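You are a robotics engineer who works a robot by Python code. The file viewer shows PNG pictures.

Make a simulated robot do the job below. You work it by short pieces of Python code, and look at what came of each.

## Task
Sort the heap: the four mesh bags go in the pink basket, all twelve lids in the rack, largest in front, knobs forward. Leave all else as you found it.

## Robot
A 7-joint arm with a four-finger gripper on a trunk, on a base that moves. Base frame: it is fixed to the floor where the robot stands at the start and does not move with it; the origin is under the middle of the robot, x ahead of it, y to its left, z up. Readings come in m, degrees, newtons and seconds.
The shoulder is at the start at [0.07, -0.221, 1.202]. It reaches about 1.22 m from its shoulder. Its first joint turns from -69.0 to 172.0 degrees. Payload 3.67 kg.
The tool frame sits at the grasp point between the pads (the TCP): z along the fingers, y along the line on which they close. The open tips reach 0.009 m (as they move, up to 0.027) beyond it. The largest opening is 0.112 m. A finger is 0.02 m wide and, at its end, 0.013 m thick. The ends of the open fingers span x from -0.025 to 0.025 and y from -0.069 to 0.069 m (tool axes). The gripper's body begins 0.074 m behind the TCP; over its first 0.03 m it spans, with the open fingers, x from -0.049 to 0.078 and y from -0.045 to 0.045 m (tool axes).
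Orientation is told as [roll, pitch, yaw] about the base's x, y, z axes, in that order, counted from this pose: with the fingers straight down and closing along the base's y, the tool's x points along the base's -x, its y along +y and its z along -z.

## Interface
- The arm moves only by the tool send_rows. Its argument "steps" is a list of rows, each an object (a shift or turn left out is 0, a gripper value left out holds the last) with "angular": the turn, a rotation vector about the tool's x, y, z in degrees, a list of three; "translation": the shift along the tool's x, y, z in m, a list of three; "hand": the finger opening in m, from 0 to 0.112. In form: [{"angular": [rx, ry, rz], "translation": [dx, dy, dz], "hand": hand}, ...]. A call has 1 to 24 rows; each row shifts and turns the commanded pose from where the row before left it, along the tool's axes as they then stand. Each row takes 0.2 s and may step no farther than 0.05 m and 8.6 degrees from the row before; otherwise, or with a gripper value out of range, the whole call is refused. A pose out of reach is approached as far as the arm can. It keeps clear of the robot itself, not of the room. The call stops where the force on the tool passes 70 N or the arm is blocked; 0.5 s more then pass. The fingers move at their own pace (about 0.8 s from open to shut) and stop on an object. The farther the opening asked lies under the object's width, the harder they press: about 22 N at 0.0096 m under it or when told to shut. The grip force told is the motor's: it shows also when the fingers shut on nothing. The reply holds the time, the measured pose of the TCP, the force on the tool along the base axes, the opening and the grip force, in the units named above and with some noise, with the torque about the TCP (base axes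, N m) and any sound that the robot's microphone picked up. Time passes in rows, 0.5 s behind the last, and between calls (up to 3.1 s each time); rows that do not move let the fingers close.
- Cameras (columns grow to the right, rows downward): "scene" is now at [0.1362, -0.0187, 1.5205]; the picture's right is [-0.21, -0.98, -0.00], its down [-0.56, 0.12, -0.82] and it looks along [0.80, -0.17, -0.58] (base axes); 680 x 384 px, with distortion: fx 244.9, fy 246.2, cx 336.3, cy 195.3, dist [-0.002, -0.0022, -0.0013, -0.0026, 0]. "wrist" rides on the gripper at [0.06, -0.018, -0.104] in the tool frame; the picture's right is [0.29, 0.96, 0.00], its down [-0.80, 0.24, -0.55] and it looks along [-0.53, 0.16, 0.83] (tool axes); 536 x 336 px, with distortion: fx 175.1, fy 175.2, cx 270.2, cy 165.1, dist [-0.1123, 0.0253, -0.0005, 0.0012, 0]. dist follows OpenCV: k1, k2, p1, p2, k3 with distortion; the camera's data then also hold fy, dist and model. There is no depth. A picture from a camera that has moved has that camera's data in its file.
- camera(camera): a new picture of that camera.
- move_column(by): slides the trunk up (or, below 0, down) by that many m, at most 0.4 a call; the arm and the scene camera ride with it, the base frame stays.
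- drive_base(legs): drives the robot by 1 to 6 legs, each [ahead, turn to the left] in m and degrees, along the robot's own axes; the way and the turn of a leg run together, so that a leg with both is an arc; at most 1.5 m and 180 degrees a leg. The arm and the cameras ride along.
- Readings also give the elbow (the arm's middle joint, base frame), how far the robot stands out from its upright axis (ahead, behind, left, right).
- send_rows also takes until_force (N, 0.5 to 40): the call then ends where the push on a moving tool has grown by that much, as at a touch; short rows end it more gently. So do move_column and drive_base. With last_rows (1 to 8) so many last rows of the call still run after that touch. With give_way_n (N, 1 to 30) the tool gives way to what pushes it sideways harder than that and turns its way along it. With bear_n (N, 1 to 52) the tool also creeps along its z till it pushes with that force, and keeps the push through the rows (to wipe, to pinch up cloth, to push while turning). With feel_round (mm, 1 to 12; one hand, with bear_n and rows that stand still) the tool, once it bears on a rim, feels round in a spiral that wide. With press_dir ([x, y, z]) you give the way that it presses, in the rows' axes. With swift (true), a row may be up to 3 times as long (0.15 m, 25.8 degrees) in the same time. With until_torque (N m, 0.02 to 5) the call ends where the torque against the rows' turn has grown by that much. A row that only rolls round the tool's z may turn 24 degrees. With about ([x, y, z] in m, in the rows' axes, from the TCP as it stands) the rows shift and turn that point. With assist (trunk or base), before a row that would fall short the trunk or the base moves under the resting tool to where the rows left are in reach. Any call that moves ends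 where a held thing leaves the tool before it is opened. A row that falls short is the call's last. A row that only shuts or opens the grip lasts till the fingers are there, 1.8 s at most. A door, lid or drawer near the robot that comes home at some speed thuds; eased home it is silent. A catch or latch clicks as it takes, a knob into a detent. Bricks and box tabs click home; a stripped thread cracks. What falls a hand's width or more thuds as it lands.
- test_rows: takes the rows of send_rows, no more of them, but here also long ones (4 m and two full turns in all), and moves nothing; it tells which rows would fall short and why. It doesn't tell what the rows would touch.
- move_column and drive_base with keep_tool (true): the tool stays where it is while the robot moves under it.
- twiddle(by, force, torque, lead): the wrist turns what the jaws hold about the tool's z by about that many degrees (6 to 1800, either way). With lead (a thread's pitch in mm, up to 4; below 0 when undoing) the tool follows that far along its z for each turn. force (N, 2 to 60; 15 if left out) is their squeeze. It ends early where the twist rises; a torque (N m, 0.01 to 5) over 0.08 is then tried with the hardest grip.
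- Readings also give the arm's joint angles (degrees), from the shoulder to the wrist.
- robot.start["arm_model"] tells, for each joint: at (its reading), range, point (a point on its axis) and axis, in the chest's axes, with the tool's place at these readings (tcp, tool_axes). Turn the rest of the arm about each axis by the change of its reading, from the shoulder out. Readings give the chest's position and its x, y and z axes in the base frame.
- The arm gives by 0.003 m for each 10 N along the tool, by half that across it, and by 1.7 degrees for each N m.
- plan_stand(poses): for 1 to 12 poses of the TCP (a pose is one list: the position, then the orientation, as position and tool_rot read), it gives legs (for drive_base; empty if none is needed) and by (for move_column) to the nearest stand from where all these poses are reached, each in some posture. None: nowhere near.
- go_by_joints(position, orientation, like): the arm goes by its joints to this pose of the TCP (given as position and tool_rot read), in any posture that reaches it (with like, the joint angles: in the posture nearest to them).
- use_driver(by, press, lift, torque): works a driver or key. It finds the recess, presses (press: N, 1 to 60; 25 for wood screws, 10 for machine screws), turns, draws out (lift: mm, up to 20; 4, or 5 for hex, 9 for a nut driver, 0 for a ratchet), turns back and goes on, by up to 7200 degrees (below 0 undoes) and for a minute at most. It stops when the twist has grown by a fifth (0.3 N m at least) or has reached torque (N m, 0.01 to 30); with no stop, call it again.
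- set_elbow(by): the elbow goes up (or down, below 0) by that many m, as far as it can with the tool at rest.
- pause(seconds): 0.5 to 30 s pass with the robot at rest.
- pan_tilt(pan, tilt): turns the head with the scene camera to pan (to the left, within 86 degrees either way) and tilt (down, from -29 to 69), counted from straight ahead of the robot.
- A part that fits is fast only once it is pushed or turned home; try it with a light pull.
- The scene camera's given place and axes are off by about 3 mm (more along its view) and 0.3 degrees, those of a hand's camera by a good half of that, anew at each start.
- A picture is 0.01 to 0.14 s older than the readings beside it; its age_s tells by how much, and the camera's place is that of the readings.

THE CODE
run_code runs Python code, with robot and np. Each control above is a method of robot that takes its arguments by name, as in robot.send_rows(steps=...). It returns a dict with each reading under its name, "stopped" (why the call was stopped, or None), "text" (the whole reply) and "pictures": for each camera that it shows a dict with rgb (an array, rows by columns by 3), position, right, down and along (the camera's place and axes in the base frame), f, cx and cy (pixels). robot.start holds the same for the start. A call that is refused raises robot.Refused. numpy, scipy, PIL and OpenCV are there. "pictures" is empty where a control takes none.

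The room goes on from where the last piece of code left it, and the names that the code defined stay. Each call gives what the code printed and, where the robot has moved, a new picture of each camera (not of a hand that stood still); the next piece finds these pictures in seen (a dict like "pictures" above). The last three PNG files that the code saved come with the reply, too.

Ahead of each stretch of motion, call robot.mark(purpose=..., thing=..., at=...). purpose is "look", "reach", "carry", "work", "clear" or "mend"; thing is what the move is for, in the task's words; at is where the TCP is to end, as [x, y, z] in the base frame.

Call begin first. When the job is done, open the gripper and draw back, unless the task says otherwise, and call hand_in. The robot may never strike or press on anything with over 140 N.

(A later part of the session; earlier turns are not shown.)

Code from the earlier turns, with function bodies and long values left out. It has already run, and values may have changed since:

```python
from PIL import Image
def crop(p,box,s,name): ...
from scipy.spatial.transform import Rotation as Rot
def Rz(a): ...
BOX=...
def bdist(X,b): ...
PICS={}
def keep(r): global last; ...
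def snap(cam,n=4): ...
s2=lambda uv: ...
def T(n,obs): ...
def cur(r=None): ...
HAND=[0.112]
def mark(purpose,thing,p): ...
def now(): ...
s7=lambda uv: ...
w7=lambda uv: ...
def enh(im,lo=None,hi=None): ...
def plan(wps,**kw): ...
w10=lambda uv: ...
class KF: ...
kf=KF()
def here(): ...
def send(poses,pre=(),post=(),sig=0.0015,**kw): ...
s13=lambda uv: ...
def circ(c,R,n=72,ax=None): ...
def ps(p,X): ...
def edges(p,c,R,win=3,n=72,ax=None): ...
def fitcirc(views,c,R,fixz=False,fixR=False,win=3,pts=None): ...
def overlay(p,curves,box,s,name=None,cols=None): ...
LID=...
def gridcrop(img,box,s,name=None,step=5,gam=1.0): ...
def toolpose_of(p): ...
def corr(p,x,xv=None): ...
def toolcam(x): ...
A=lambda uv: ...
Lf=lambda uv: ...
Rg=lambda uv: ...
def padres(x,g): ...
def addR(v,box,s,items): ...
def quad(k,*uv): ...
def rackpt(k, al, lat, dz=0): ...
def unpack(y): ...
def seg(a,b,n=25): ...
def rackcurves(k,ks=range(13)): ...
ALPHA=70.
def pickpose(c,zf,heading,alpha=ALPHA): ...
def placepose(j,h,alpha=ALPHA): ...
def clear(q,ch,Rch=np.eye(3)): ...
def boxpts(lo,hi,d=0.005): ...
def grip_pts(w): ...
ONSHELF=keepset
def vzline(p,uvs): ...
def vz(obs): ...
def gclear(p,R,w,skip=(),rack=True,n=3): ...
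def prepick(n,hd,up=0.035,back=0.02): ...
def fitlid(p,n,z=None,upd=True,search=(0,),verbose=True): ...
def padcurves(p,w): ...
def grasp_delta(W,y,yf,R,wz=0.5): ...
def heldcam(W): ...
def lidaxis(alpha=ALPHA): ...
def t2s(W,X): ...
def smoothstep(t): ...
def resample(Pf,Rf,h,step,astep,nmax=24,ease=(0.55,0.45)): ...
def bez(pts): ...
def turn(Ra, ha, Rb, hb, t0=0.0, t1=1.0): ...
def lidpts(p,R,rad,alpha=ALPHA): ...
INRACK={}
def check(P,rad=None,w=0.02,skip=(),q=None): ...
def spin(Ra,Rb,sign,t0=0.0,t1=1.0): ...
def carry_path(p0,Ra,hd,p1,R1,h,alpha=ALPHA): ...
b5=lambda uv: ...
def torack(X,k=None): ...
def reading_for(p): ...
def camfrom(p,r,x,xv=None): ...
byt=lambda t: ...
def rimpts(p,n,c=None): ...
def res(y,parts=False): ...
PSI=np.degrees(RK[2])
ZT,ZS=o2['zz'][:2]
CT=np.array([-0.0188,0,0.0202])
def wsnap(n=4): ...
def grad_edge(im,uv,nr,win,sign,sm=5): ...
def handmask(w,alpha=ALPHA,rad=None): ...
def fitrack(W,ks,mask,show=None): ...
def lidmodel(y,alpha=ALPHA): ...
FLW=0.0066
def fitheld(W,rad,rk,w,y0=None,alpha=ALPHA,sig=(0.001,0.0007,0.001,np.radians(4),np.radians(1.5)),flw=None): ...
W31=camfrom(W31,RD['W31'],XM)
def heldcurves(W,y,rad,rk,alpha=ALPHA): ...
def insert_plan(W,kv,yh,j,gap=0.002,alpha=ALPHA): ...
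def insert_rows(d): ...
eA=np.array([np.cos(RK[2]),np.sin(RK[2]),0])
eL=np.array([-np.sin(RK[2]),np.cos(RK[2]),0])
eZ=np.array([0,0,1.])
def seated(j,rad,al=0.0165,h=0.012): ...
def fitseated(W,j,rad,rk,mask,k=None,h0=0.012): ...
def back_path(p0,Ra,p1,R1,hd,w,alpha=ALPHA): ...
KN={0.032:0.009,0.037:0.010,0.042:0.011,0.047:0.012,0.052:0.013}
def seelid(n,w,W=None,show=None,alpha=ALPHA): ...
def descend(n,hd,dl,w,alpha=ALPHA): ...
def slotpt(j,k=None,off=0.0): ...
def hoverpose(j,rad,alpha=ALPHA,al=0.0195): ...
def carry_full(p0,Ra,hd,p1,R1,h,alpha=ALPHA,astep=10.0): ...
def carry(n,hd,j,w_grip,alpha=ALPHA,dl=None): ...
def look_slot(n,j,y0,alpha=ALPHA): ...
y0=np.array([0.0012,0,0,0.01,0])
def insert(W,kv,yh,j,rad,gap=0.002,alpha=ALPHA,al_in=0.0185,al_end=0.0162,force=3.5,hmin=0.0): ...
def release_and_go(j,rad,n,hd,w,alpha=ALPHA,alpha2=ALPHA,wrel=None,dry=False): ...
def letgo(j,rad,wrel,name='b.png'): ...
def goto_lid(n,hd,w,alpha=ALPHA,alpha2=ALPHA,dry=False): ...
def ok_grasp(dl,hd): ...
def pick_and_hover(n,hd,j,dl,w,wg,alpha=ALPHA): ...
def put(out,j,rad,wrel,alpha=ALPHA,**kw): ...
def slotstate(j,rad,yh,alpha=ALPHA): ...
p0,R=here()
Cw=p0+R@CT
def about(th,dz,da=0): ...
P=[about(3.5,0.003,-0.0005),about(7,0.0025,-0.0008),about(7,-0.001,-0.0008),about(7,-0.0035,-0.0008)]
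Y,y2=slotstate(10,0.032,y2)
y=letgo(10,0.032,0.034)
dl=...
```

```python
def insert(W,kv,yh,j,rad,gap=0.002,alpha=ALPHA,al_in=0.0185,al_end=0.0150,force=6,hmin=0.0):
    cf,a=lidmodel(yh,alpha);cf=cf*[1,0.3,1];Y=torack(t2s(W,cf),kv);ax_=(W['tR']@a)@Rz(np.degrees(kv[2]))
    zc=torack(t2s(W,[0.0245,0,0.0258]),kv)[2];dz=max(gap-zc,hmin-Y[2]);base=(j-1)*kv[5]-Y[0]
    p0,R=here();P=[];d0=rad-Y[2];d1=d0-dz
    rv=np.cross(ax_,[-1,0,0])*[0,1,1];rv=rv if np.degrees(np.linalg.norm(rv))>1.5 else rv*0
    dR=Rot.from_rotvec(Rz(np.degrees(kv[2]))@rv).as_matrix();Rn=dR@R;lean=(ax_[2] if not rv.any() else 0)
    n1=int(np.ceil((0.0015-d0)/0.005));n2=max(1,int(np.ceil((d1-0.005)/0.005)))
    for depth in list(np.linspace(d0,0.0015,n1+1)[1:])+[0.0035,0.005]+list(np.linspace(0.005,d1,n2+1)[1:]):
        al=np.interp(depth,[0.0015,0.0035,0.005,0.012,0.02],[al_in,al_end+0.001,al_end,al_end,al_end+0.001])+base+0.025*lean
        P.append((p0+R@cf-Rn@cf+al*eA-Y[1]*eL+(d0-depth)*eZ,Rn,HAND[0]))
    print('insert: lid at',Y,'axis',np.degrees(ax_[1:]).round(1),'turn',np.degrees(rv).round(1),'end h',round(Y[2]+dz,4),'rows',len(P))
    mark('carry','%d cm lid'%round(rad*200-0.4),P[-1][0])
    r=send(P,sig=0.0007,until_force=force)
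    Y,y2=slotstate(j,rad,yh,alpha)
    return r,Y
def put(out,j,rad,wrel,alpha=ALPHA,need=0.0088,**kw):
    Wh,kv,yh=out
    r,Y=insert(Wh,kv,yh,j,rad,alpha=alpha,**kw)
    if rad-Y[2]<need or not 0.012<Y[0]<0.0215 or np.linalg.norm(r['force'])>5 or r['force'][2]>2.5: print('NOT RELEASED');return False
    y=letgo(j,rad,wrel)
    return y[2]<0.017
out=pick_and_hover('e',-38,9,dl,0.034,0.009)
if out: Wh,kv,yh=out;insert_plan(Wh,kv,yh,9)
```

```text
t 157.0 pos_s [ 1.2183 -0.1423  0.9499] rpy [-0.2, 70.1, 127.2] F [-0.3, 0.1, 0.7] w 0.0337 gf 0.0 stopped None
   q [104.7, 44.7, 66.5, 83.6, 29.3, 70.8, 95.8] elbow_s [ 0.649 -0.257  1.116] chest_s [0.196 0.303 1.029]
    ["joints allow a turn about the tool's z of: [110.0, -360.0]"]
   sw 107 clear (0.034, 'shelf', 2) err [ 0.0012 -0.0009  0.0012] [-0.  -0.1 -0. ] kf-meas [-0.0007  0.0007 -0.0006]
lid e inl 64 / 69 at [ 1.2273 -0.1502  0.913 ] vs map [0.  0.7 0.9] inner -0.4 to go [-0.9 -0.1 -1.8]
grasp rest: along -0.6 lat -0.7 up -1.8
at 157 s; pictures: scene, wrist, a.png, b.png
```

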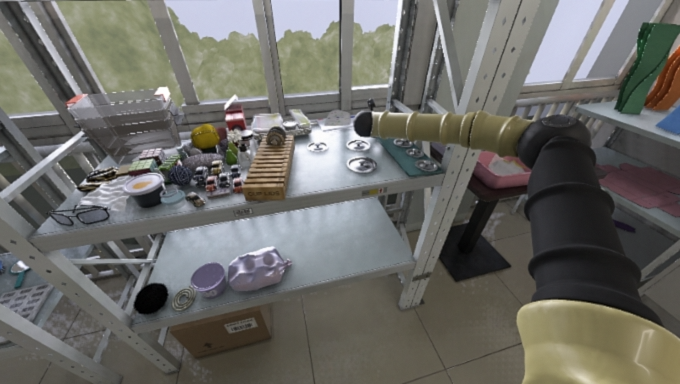

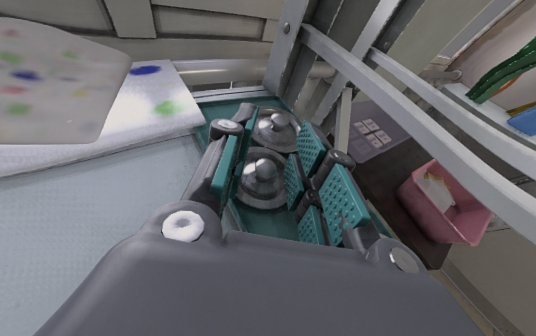

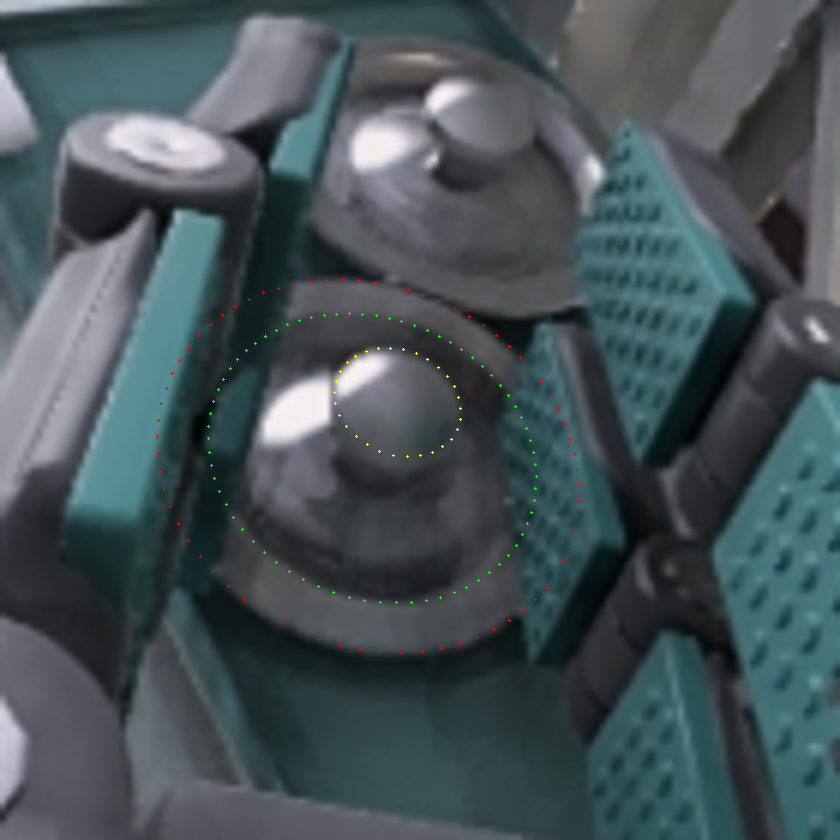

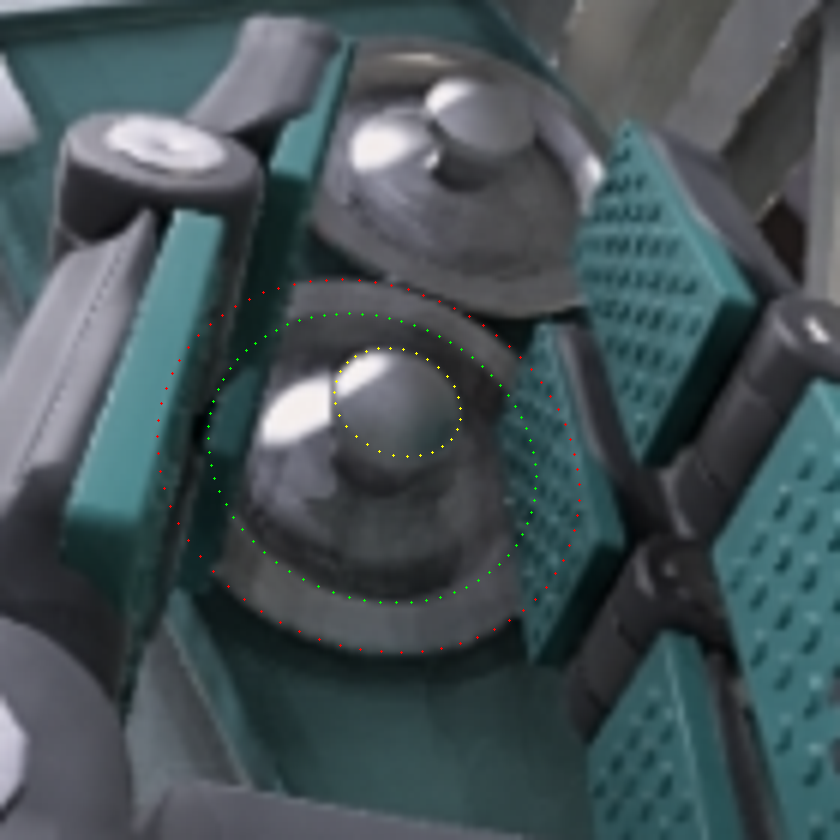

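```python
def carry(n,hd,j,w_grip,alpha=ALPHA,dl=None):
    rad=LID[n][2];ONSHELF.discard(n);p1,R1=hoverpose(j,rad,alpha);p0,R=here();pre=[];nmax=22
    if dl is not None: pre=[dict(translation=[float(x) for x in R.T@dl])];p0=p0+dl;nmax=21
    astep=10.0
    while True:
        P=carry_full(p0,R,hd,p1,R1,w_grip,alpha,astep)
        if len(P)<=nmax: break
        astep+=0.2
    q,w=check(P[1:],rad)
    assert w>0.002
    kf.p=p0
    mark('carry','%d cm lid'%round(rad*200-0.4),p1-[0,0,0.023])
    return send(P,pre=pre+[dict(hand=w_grip),dict()],sig=0.001,swift=True)
def pick_and_hover(n,hd,j,dl,w,wg,alpha=ALPHA,skip_descend=False):
    if not skip_descend:
        c,dl,Wg,sc=descend(n,hd,dl,w,alpha)
        import shutil;shutil.copy('a.png','b.png')
        if sc<25 or np.linalg.norm(dl)>0.005: print('CHECK GRASP');return None
    r=carry(n,hd,j,wg,alpha,None if ok_grasp(dl,hd) else dl)
    if r['stopped'] or r['gripper_width']<wg+0.005: print('CHECK');return None
    return look_slot(n,j,y0,alpha)
out=pick_and_hover('e',-38,9,dl,0.034,0.009,skip_descend=True)
if out: Wh,kv,yh=out;insert_plan(Wh,kv,yh,9)
```

```text
grasp rest: along 4.5 lat 1.4 up -21.2
check: n 20 arm (0.039, 'post', 1, 0) hand (0.0035, 'racked 10', 19) lid (-0.0106, 'knobs', 0) 
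   end q [ 119.   20.   68.   83.   99.   76. -108.] sw 116 max dq [ 3.  2.  2.  2.  5.  1. 12.] min|q6| 68.0
Traceback (most recent call last):
  File "code87", line 23, in <module>
    out=pick_and_hover('e',-38,9,dl,0.034,0.009,skip_descend=True)
  File "code87", line 20, in pick_and_hover
    r=carry(n,hd,j,wg,alpha,None if ok_grasp(dl,hd) else dl)
  File "code87", line 11, in carry
    assert w>0.002
           ^^^^^^^
AssertionError
at 157 s; pictures: none, as the robot has not moved
```

```python
c,dl,Wg,sc=seelid('e',0.034)
assert np.linalg.norm(dl)<0.004
out=pick_and_hover('e',-38,9,dl,0.034,0.009,skip_descend=True)
if out: Wh,kv,yh=out;insert_plan(Wh,kv,yh,9)
```

```text
lid e inl 63 / 69 at [ 1.2273 -0.1502  0.9131] vs map [-0.   0.7  0.9] inner -0.4 to go [-0.9 -0.1 -1.8]
grasp rest: along -0.6 lat -0.7 up -1.8
check: n 20 arm (0.041, 'post', 1, 0) hand (0.0035, 'racked 10', 19) lid (0.0087, 'knobs', 0) 
   end q [ 118.   20.   68.   83.   99.   77. -108.] sw 115 max dq [ 3.  2.  1.  2.  5.  1. 12.] min|q6| 69.0
t 162.4 pos_s [1.0814 0.2959 1.0088] rpy [-0.2, -20.1, -27.3] F [0.2, -0.3, 0.1] w 0.0187 gf 17.4 stopped None
   q [118.2, 20.2, 68.6, 82.9, 98.2, 76.9, -107.7] elbow_s [ 0.71  -0.063  1.254] chest_s [0.196 0.303 1.029]
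    ["joints allow a turn about the tool's z of: [310.0, -60.0]"]
   sw 115 clear (0.063, 'upper', 1) err [ 0.0016 -0.0008  0.0019] [-0.2 -0.1 -0.1] kf-meas [-0.0012  0.0007 -0.0015]
held: shift [-0.9 -0.9  0.3] pitch,side [-0.5  0. ] n [18, 23, 6] res [np.float64(0.21), np.float64(-0.31), np.float64(-0.32)]
rack seen: d(al,lat,z) [ 2.3 -0.6  0.9] yaw 0.1 div 0.0146 n 140 34 res 0.15
lid at [ 0.2202 -0.0003  0.0452] axis deg [ 0.1 -0.6] move [-0.0024  0.0003 -0.0229] centre then 0.0223
at 162 s; pictures: scene, wrist, a.png
```

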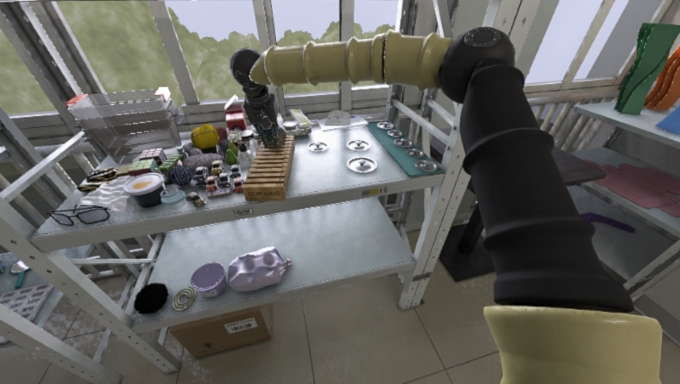

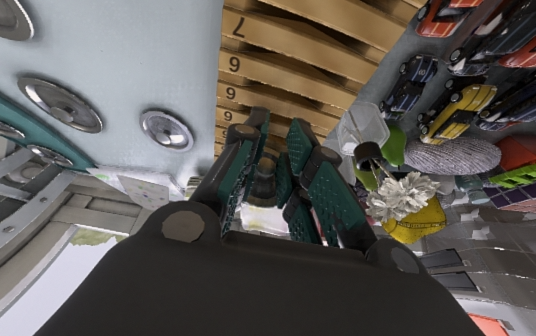

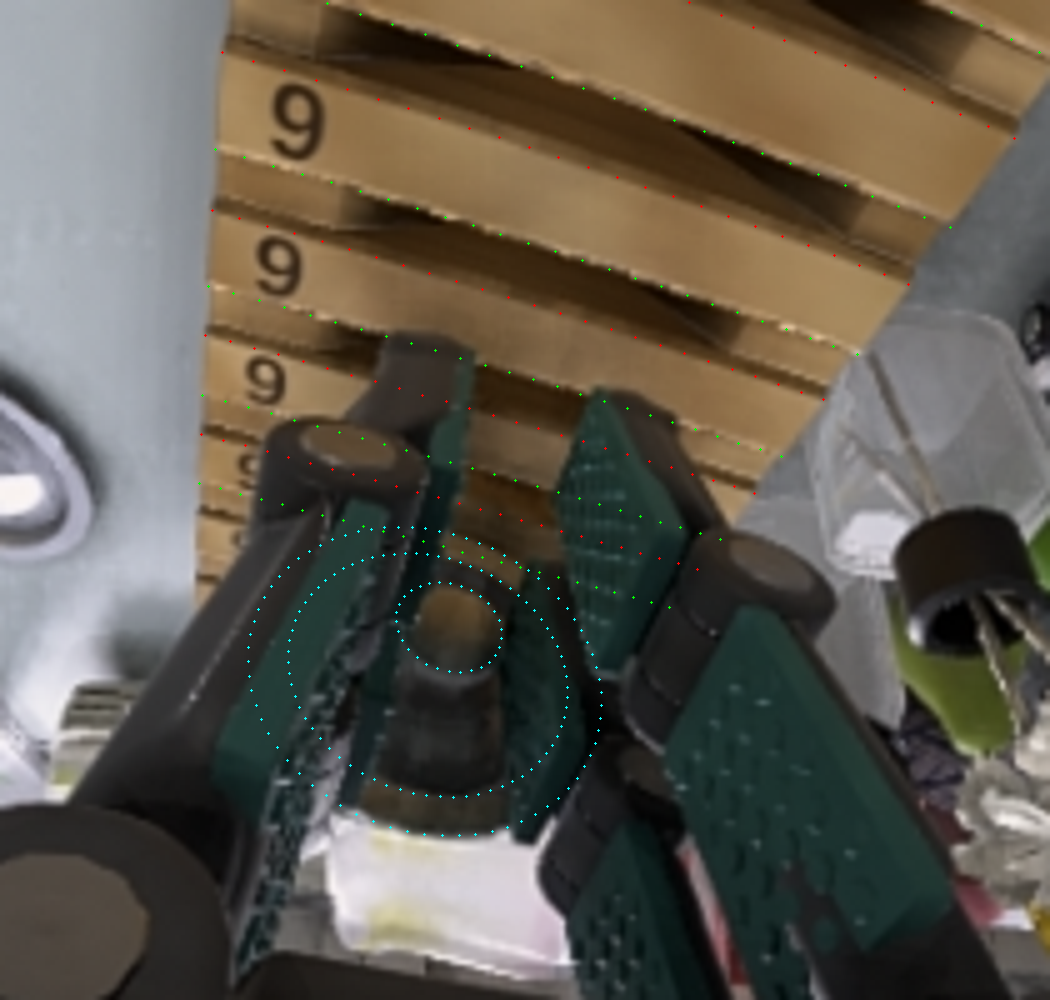

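```python
if put(out,9,0.032,0.034,gap=0.0015,need=0.0085):
    P=goto_lid('h',-30,0.034,dry=True)
    p,R=pickpose(LID['h'],ZT,-30);print(gclear(p,R,0.034,skip=('h',),n=5))
```

```text
insert: lid at [ 0.2202 -0.0003  0.0452] axis [ 0.1 -0.6] turn [0. 0. 0.] end h 0.0218 rows 7
t 164.4 pos_s [1.0767 0.2986 0.9834] rpy [-0.1, -19.7, -27.4] F [-0.9, 0.2, -0.3] w 0.0187 gf 17.7 stopped None
   q [117.1, 20.3, 67.9, 84.1, 97.5, 75.6, -106.4] elbow_s [ 0.718 -0.065  1.245] chest_s [0.196 0.303 1.029]
    ["joints allow a turn about the tool's z of: [280.0, -60.0]"]
   sw 115 clear (0.08, 'upper', 1) err [ 0.0015  0.0007 -0.0004] [-0.   0.3 -0.1] kf-meas [-0.001  -0.0005  0.0003]
held: shift [-1.  -0.9  0.8] pitch,side [-5.3  0.2] n [12, 16, 6] res [np.float64(0.04), np.float64(-0.03), np.float64(-0.13)]
rack seen: d(al,lat,z) [ 0.9 -0.5  1.1] yaw 0.03 div 0.0144 n 98 29 res 0.19
now in slot 9 al,lat,h [16.1  1.4 19.8] depth 12.2 al at mouth 17.9
t 165.0 pos_s [1.077  0.2984 0.9832] rpy [-0.1, -19.6, -27.4] F [-0.2, 0.3, -1.0] w 0.0336 gf 0.0 stopped None
   q [117.1, 20.3, 67.9, 84.1, 97.5, 75.6, -106.4] elbow_s [ 0.718 -0.065  1.245] chest_s [0.196 0.303 1.029]
    ['mean force: [-0.19, -0.13, 0.1]', "joints allow a turn about the tool's z of: [280.0, -60.0]"]
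   sw 115 clear (0.08, 'upper', 1) err [ 0.0012  0.0003 -0.0005] [-0.   0.4 -0.1] kf-meas [-0.0009 -0.0002  0.0004]
seated 9 al,lat,h [21.3  0.4 13.1] lean fwd,side [19.4 -1.4] n [13, 13, 20]
first rows [0.01, 0.017, 0.009, 0.011, 0.013] astep 9.5
check: n 3 arm (0.061, 'upper', 1, 2) hand (0.0078, 'racked 9', 0) lid (9,) 
   end q [121.  22.  67.  89.  95.  75. -88.] sw 117 max dq [ 2.  1.  1.  2.  2.  1. 11.] min|q6| 75.0
check: n 22 arm (0.056, 'shelf', 2, 21) hand (0.01, 'side', 21) lid (9,) 
   end q [118.  70.  59. 117.  25.  73.  93.] sw 100 max dq [ 2.  3.  1.  3.  4.  1. 11.] min|q6| 73.0
[(0.0025, 'rim h'), (0.0035, 'trayR'), (0.007, 'side'), (0.0115, 'trayL'), (0.0125, 'knob i')]
at 165 s; pictures: scene, wrist, a.png, b.png
```

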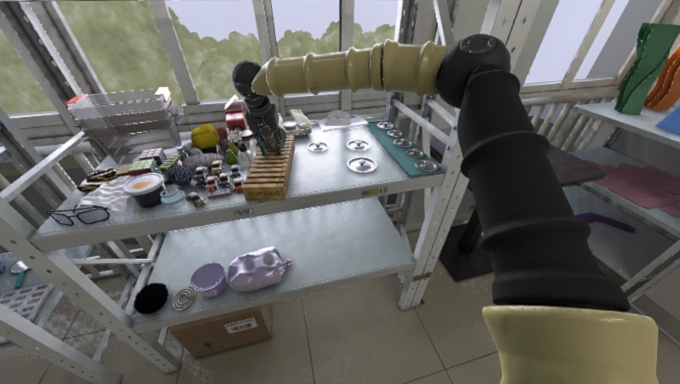

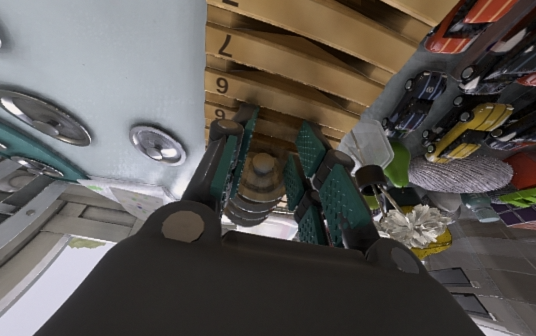

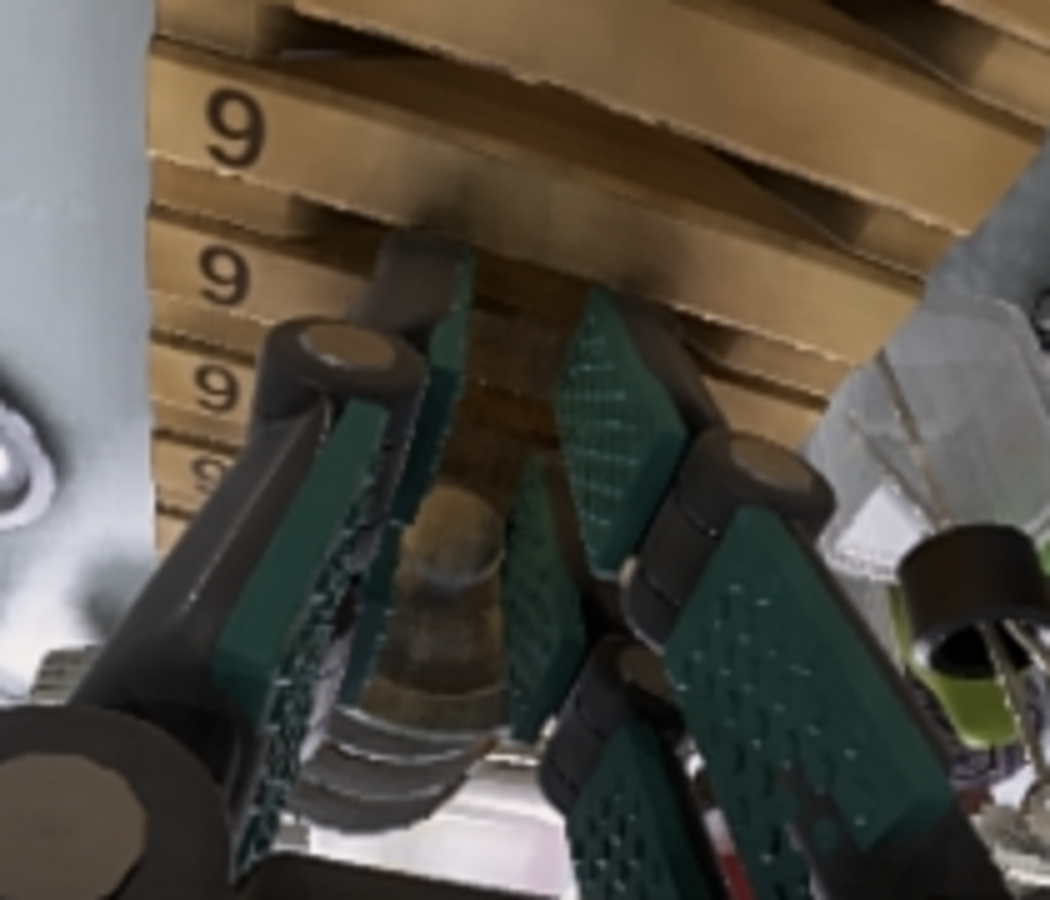

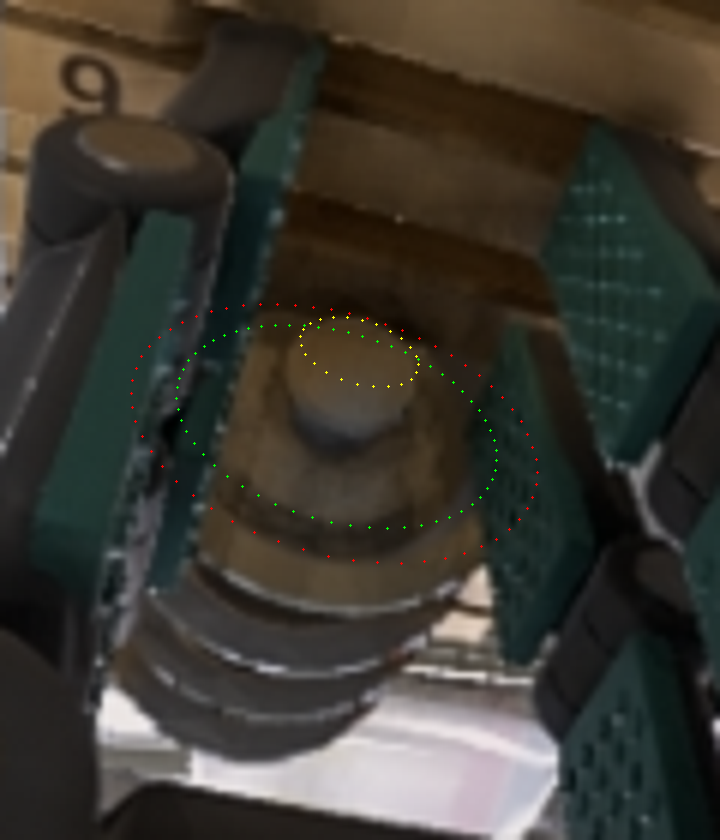

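```python
import inspect
def fitseated2(W,j,rad,rk,mask):
    # simple check: height of the lid's top edge and knob against the seated model (leaning back ~12 deg)
    a=-eA*np.cos(np.radians(12))+eZ*np.sin(np.radians(12));cf=slotpt(j,off=0.0205)+[0,0,0.0095]
    return [circ(cf,rad,72,a),circ(cf,rad-FLW,60,a),circ(cf+0.012*a,rk,24,a)]
def letgo(j,rad,wrel,name='b.png'):
    mark('clear','%d cm lid'%round(rad*200-0.4),here()[0])
    r=send([],pre=[dict(hand=wrel)],sig=0.0007)
    W=wsnap();INRACK[j]=rad;PICS['seat%d'%j]=W
    overlay(W,fitseated2(W,j,rad-0.0003,KN[rad],None),(195,90,335,240),6,name);return np.array([0,0,0.01])
for hd in (-30,-35,-42):
    p,R=pickpose(LID['h'],ZT,hd);print(hd,gclear(p,R,0.032,skip=('h',),n=5))
c,dl,Wa,sc=goto_lid('h',-35,0.032)
Sx=snap('scene');crop(Sx,(240,105,320,165),10,'c.png')
```

```text
-30 [(0.0025, 'rim h'), (0.0044, 'trayR'), (0.0078, 'side'), (0.0115, 'trayL'), (0.0125, 'knob i')]
-35 [(0.0025, 'rim h'), (0.0055, 'trayR'), (0.0077, 'side'), (0.0115, 'trayL'), (0.0121, 'knob i')]
-42 [(0.0025, 'rim h'), (0.0073, 'trayR'), (0.0079, 'side'), (0.0103, 'knob i'), (0.0115, 'trayL')]
first rows [0.009, 0.017, 0.009, 0.011, 0.013] astep 9.7
check: n 3 arm (0.061, 'upper', 1, 2) hand (0.0078, 'racked 9', 0) lid (9,) 
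   end q [121.  22.  67.  89.  95.  75. -88.] sw 117 max dq [ 2.  1.  1.  2.  2.  1. 11.] min|q6| 75.0
check: n 22 arm (0.055, 'shelf', 2, 21) hand (0.0111, 'side', 21) lid (9,) 
   end q [119.  67.  58. 117.  26.  78.  96.] sw 102 max dq [ 2.  3.  1.  3.  4.  1. 11.] min|q6| 74.0
t 170.2 pos_s [ 1.0033 -0.1903  0.9721] rpy [-0.3, 70.2, 130.3] F [-0.6, -0.1, 0.3] w 0.032 gf 0.1 stopped None
   q [117.1, 67.6, 60.0, 116.7, 25.5, 78.3, 95.1] elbow_s [ 0.476 -0.386  1.115] chest_s [0.194 0.303 1.028]
    ["joints allow a turn about the tool's z of: [80.0, -360.0]"]
   sw 101 clear (0.057, 'shelf', 2) err [-0.0013 -0.0013  0.0018] [-0.  -0.2  0.2] kf-meas [ 0.001   0.0011 -0.0013]
lid h inl 77 / 85 at [ 1.0186 -0.2006  0.9121] vs map [-1.1 -1.  -0.1] inner -0.4 to go [  5.   -3.1 -24.9]
at 170 s; pictures: scene, wrist, a.png, c.png
```

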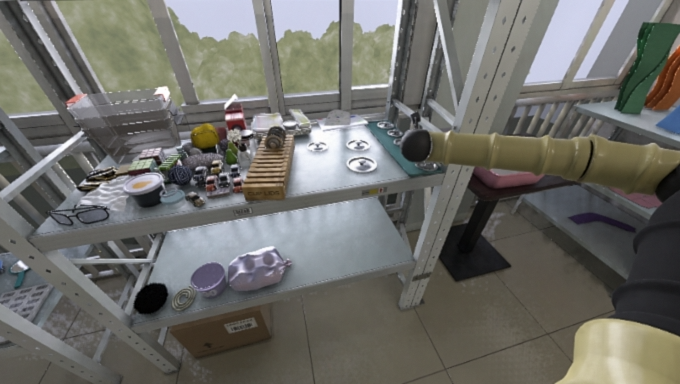

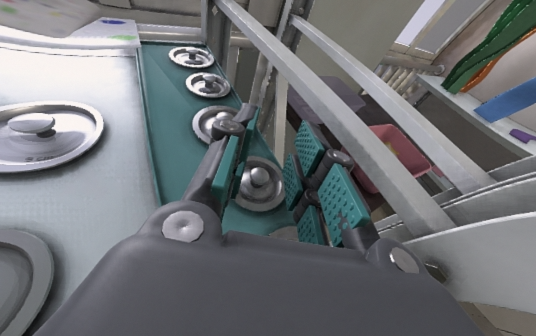

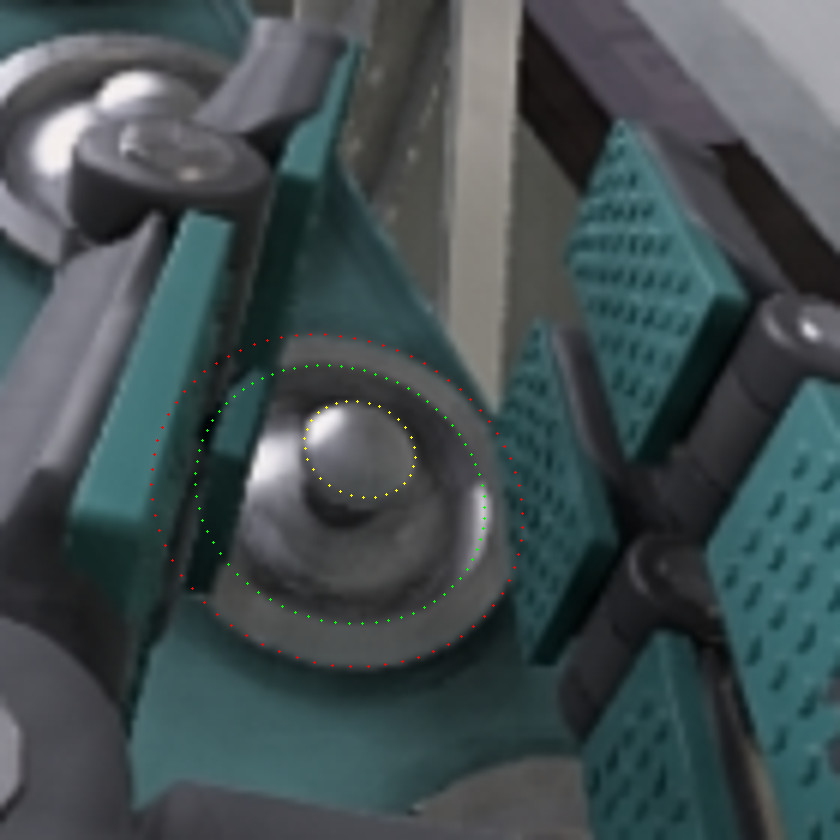

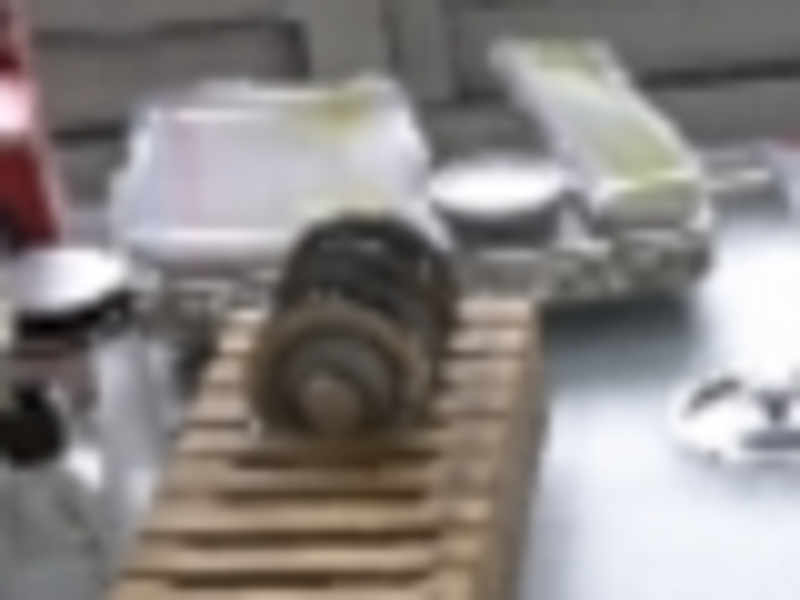

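```python
def carry_full(p0,Ra,hd,p1,R1,h,alpha=ALPHA,astep=10.0):
    side=0.022 if p0[1]<-0.17 else 0.0;lift=max(0,max(INRACK.values())-0.035);sc=min(1,(p1[1]-p0[1])/0.4)
    return resample(bez([p0,p0+[0,side*0.5,0.05],p0+[0.0,0.06*sc+2*side,0.10],(p0+p1)/2+[-0.02,0.02,0.07+lift],p1+[-0.05,-0.08*sc,0.035],p1+[-0.008,0,0.025],p1]),turn(Ra,(hd,alpha,180),R1,(PSI,90-alpha,0),0.07,0.96),h,0.04,astep,ease=(0.35,0.3))
p0,R=pickpose(LID['h'],ZT,-35);ONSHELF.discard('h');P=carry_full(p0,R,-35,*hoverpose(8,0.032),0.009)
print([(gclear(p,R,0.02,n=1)[0],round(float(bdist(lidpts(p,R,0.032),BOX['side']).min()),3)) for p,R,h in P[:7]]);ONSHELF.add('h')
out=pick_and_hover('h',-35,8,dl,0.032,0.009)
if out: Wh,kv,yh=out;insert_plan(Wh,kv,yh,8)
```

```text
[((0.0175, 'side'), 0.016), ((0.034, 'side'), 0.029), ((0.0493, 'board'), 0.042), ((0.0474, 'trayL'), 0.059), ((0.0512, 'trayL'), 0.08), ((0.0601, 'trayL'), 0.104), ((0.0755, 'trayL'), 0.132)]
t 171.5 pos_s [ 1.0106 -0.192   0.9463] rpy [-0.2, 70.2, 130.4] F [0.5, -0.3, -0.6] w 0.032 gf 0.0 stopped None
   q [115.3, 67.2, 59.0, 115.8, 23.5, 77.2, 97.1] elbow_s [ 0.484 -0.383  1.11 ] chest_s [0.194 0.303 1.028]
    ["joints allow a turn about the tool's z of: [80.0, -360.0]"]
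   sw 102 clear (0.032, 'shelf', 2) err [0.0013 0.0003 0.0005] [-0.1 -0.2  0.2] kf-meas [-0.0008 -0.0003 -0.0003]
lid h inl 61 / 68 at [ 1.0199 -0.199   0.9118] vs map [ 0.1  0.6 -0.4] inner -0.5 to go [-1.2  0.2  0.5]
grasp rest: along -1.0 lat -0.5 up 0.5
check: n 21 arm (0.052, 'upper', 1, 17) hand (0.0035, 'racked 9', 20) lid (0.0064, 'knobs', 0) 
   end q [ 120.   21.   67.   87.  100.   76. -105.] sw 117 max dq [ 3.  3.  1.  3.  5.  1. 11.] min|q6| 73.0
t 177.0 pos_s [1.0543 0.3044 1.0054] rpy [0.1, -20.1, -27.4] F [0.3, 0.0, -0.7] w 0.0186 gf 20.0 stopped None
   q [120.2, 20.7, 67.2, 87.0, 99.3, 75.6, -105.0] elbow_s [ 0.703 -0.067  1.266] chest_s [0.194 0.303 1.028]
    ["joints allow a turn about the tool's z of: [310.0, -60.0]"]
   sw 117 clear (0.061, 'upper', 1) err [-0.0011  0.0023 -0.0015] [ 0.1 -0.1 -0.1] kf-meas [ 0.0009 -0.0019  0.0012]
held: shift [-1.4 -0.2  2.5] pitch,side [ 0.2 -0.1] n [18, 21, 6] res [np.float64(0.01), np.float64(0.0), np.float64(-0.22)]
rack seen: d(al,lat,z) [-0.3  0.6  0.6] yaw -0.14 div 0.0145 n 143 34 res 0.21
lid at [0.1956 0.0015 0.0401] axis deg [0.  0.1] move [-0.0025 -0.0015 -0.0198] centre then 0.0203
at 177 s; pictures: scene, wrist, b.png, a.png
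```

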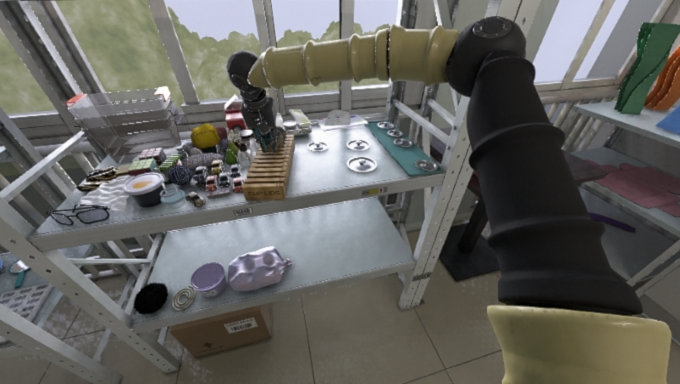

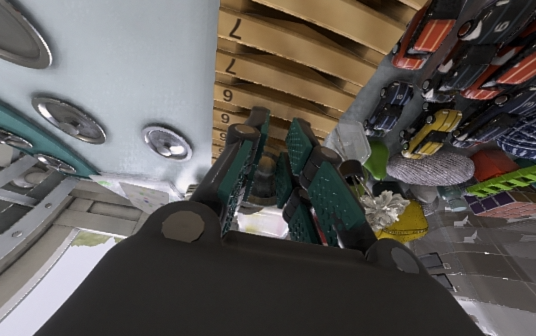

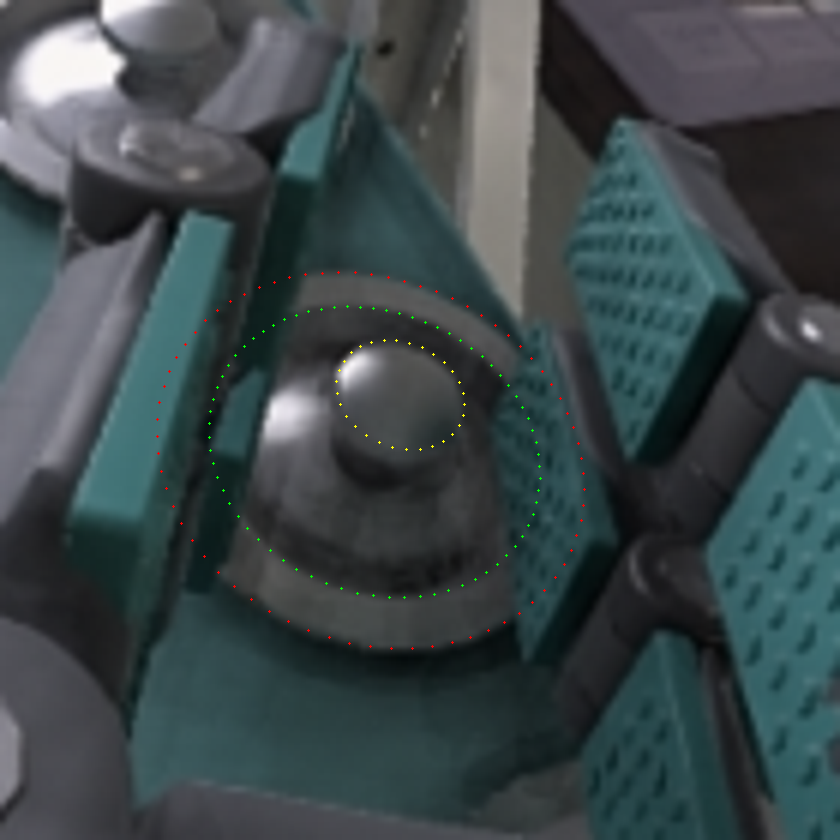

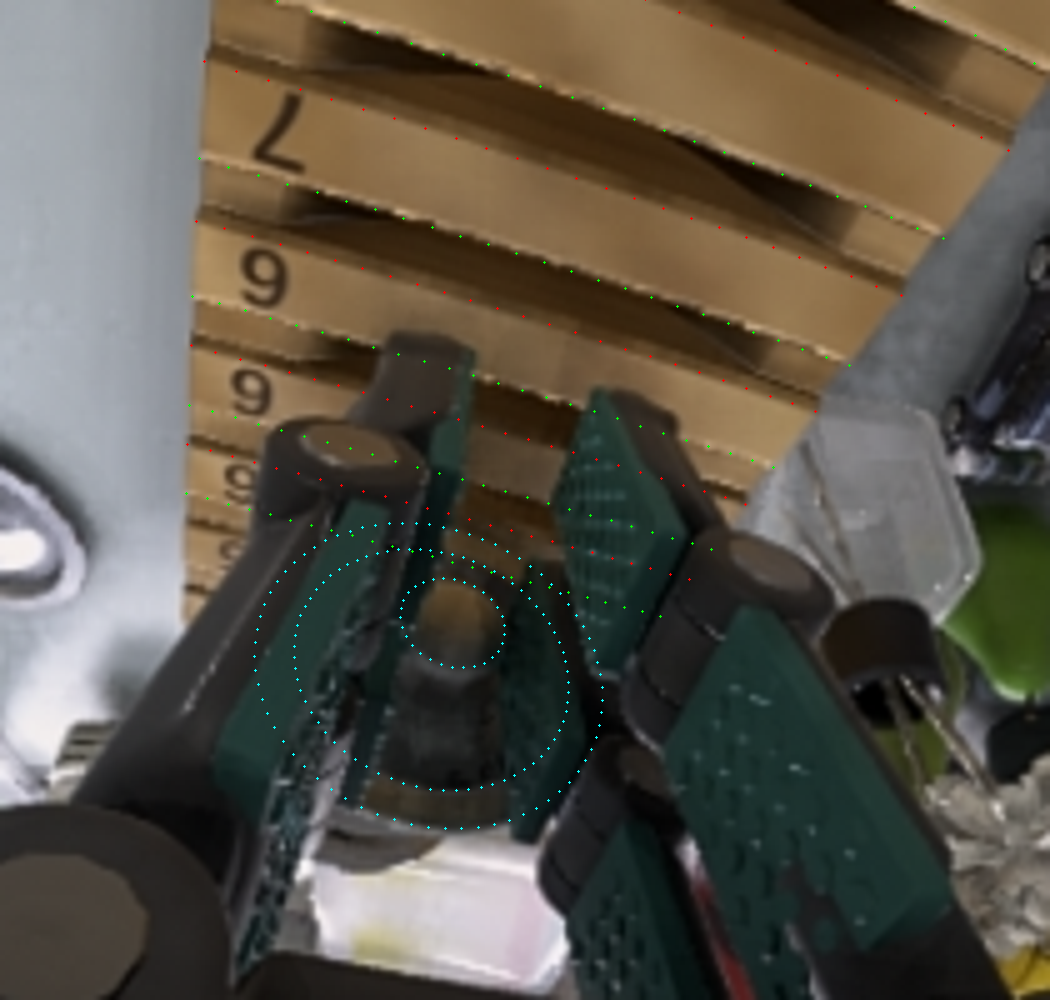

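```python
for y0_,sg in [([0.0001,0,-0.0004,0,0],(0.0003,0.0005,0.0003,np.radians(4),np.radians(1.5))),([0.0001,0,-0.0004,0,0],(0.001,0.0005,0.001,np.radians(1),np.radians(1.5)))]:
    yy=fitheld(Wh,0.0317,0.009,0.0186,y0=np.array(y0_),sig=sg);cf,a=lidmodel(yy);low=cf+0.028*np.cross([0,1,0],a)*(-1 if np.cross([0,1,0],a)[2]<0 else 1)
    print(torack(t2s(Wh,cf),kv),torack(t2s(Wh,low),kv))
cf,a=lidmodel(yh);low=cf+0.028*np.cross([0,1,0],a)*(-1 if np.cross([0,1,0],a)[2]<0 else 1);print(torack(t2s(Wh,cf),kv),torack(t2s(Wh,low),kv))
a=gridcrop(enh(W31['rgb'],10,170),(240,130,295,215),12,gam=0.8);b=gridcrop(enh(Wh['rgb'],10,170),(240,130,295,215),12,gam=0.8)
Image.fromarray(np.hstack([a,b])).save('a.png')
```

```text
held: shift [ 0.  -0.7  1. ] pitch,side [-0.9 -0.1] n [17, 20, 6] res [np.float64(-0.07), np.float64(-0.02), np.float64(-0.57)]
[0.1938 0.0008 0.0413] [0.1943 0.0009 0.0133]
held: shift [-1.3 -0.2  2.4] pitch,side [ 0.  -0.1] n [18, 21, 6] res [np.float64(0.01), np.float64(-0.07), np.float64(-0.26)]
[0.1955 0.0013 0.0402] [0.1955 0.0014 0.0122]
[0.1956 0.0013 0.0401] [0.1956 0.0014 0.0121]
at 177 s; pictures: a.png
```

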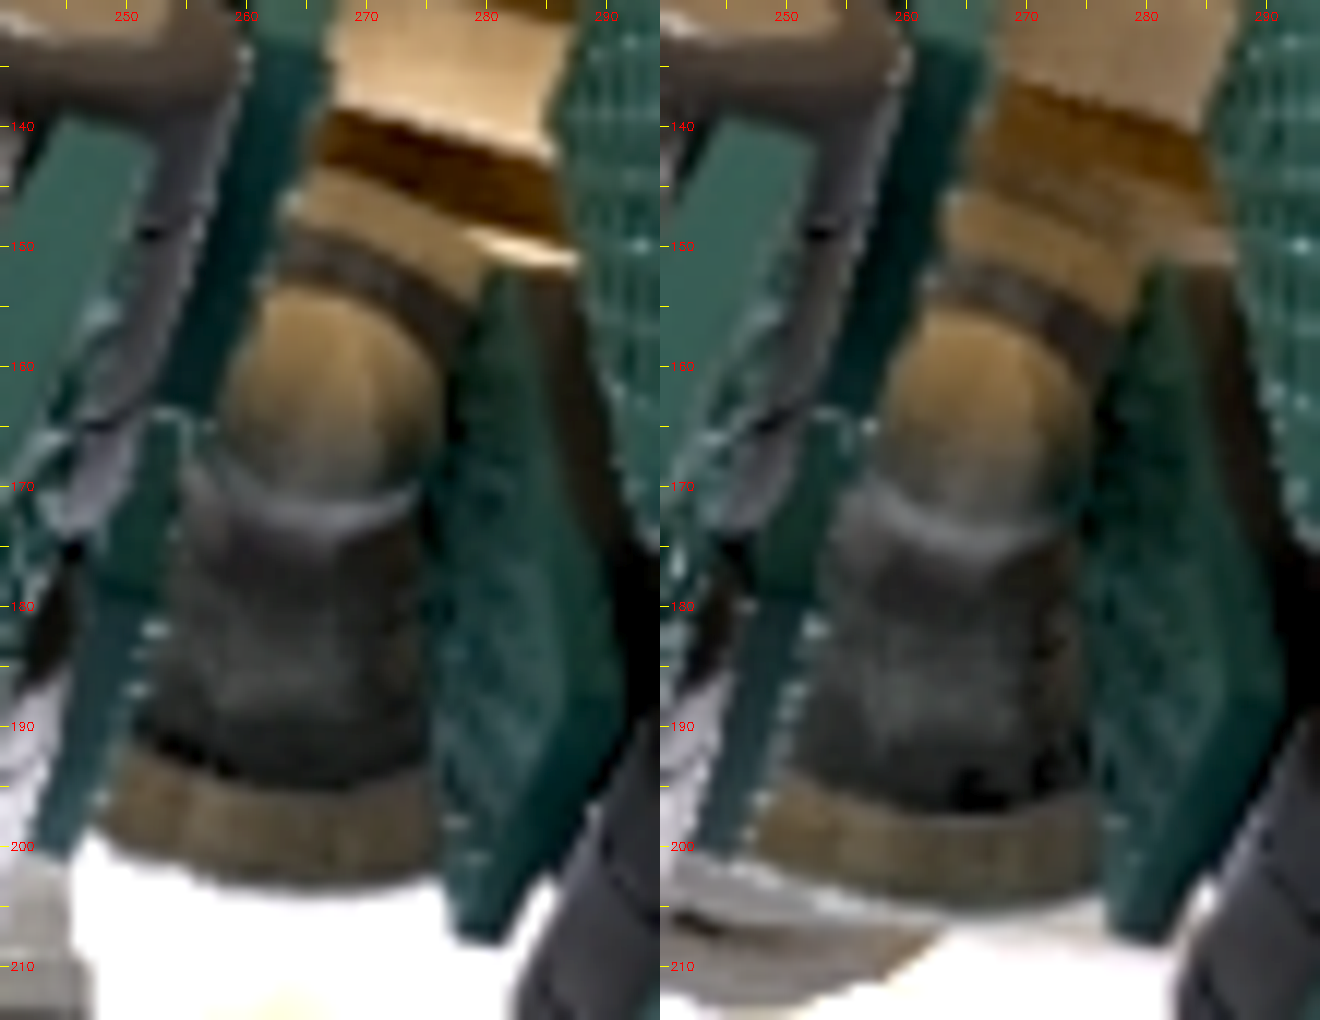

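```python
SG=(0.0004,0.0005,0.0004,np.radians(3),np.radians(1.5))
yh=fitheld(Wh,0.0317,0.009,0.0186,y0=np.array([0.0001,0,-0.0002,0,0]),sig=SG)
def look_slot(n,j,y0,alpha=ALPHA):
    rad=LID[n][2];W=wsnap();w=last['gripper_width'];rk=KN[rad]
    yh=fitheld(W,rad-0.0003,rk,w,y0=y0,alpha=alpha,sig=SG);ks=range(max(0,j-5),j+1)
    kv=fitrack(W,ks,handmask(w,alpha,rad=rad))
    overlay(W,rackcurves(kv,ks)+heldcurves(W,yh,rad-0.0003,rk,alpha),(175,40,385,240),5,'a.png',[(255,0,0),(0,255,0)]*len(ks)+[(0,255,255)]*3)
    return W,kv,yh
def pick_and_hover(n,hd,j,dl,w,wg,alpha=ALPHA,skip_descend=False):
    if not skip_descend:
        c,dl,Wg,sc=descend(n,hd,dl,w,alpha)
        import shutil;shutil.copy('a.png','b.png')
        if sc<25 or np.linalg.norm(dl)>0.005: print('CHECK GRASP');return None
    ok=ok_grasp(dl,hd);yp=np.r_[(cur()[1].T@dl)*([1,0,1] if ok else [0.4,0,0.4])+[0,0,0.0006],0,0];print('prior',(yp[:3]*1000).round(1))
    r=carry(n,hd,j,wg,alpha,None if ok else dl)
    if r['stopped'] or r['gripper_width']<wg+0.005: print('CHECK');return None
    return look_slot(n,j,yp,alpha)
if put((Wh,kv,yh),8,0.032,0.034,gap=0.002,need=0.0085):
    p,R=pickpose(LID['d'],ZT,-47);print(gclear(p,R,0.032,skip=('d',),n=5))
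    P=goto_lid('d',-47,0.032,dry=True)
```

```text
held: shift [ 0.  -0.7  1. ] pitch,side [-0.9 -0.1] n [17, 20, 6] res [np.float64(-0.08), np.float64(-0.02), np.float64(-0.51)]
insert: lid at [0.1938 0.0013 0.0412] axis [ 0. -1.] turn [0. 0. 0.] end h 0.0214 rows 7
t 178.7 pos_s [1.0513 0.3033 0.9863] rpy [0.1, -20.3, -27.4] F [1.7, -0.7, -0.4] w 0.0186 gf 19.9 stopped None
   q [119.6, 21.1, 66.5, 88.6, 98.1, 74.3, -103.5] elbow_s [ 0.704 -0.074  1.262] chest_s [0.194 0.303 1.028]
    ["joints allow a turn about the tool's z of: [280.0, -60.0]"]
   sw 117 clear (0.074, 'upper', 1) err [ 0.0002  0.0012 -0.0004] [ 0.  -0.3 -0.1] kf-meas [-0.0002 -0.0009  0.0003]
held: shift [-0.5 -0.6  1.5] pitch,side [-4.  -0.1] n [11, 17, 6] res [np.float64(-0.03), np.float64(-0.02), np.float64(-0.35)]
rack seen: d(al,lat,z) [ 0.9  1.1 -0. ] yaw -0.1 div 0.0145 n 102 28 res 0.16
now in slot 8 al,lat,h [15.3 -0.9 23.1] depth 8.9 al at mouth 17.1
t 179.5 pos_s [1.0512 0.3028 0.986 ] rpy [0.2, -19.8, -27.3] F [0.3, 0.6, 0.7] w 0.0338 gf 0.0 stopped None
   q [119.4, 21.0, 66.6, 88.2, 98.6, 74.6, -103.9] elbow_s [ 0.705 -0.075  1.258] chest_s [0.195 0.303 1.028]
    ['mean force: [0.24, -0.64, 0.05]', "joints allow a turn about the tool's z of: [280.0, -60.0]"]
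   sw 117 clear (0.075, 'upper', 1) err [ 0.0001  0.0004 -0.0006] [0.3 0.2 0.1] kf-meas [-0.0001 -0.0003  0.0004]
[(0.0025, 'rim d'), (0.0057, 'side'), (0.0062, 'trayR'), (0.0112, 'knob b'), (0.0115, 'trayL')]
first rows [0.01, 0.017, 0.009, 0.01, 0.013] astep 10.499999999999996
check: n 3 arm (0.058, 'upper', 1, 2) hand (0.008, 'racked 8', 0) lid (9,) 
   end q [123.  22.  65.  92.  97.  75. -84.] sw 119 max dq [ 2.  0.  1.  2.  2.  0. 12.] min|q6| 75.0
check: n 22 arm (0.034, 'post', 1, 21) hand (0.0101, 'side', 21) lid (9,) 
   end q [114.  45.  55.  86.  36.  76. 102.] sw 114 max dq [ 2.  2.  1.  2.  4.  1. 12.] min|q6| 74.0
at 179 s; pictures: scene, wrist, a.png, b.png
```

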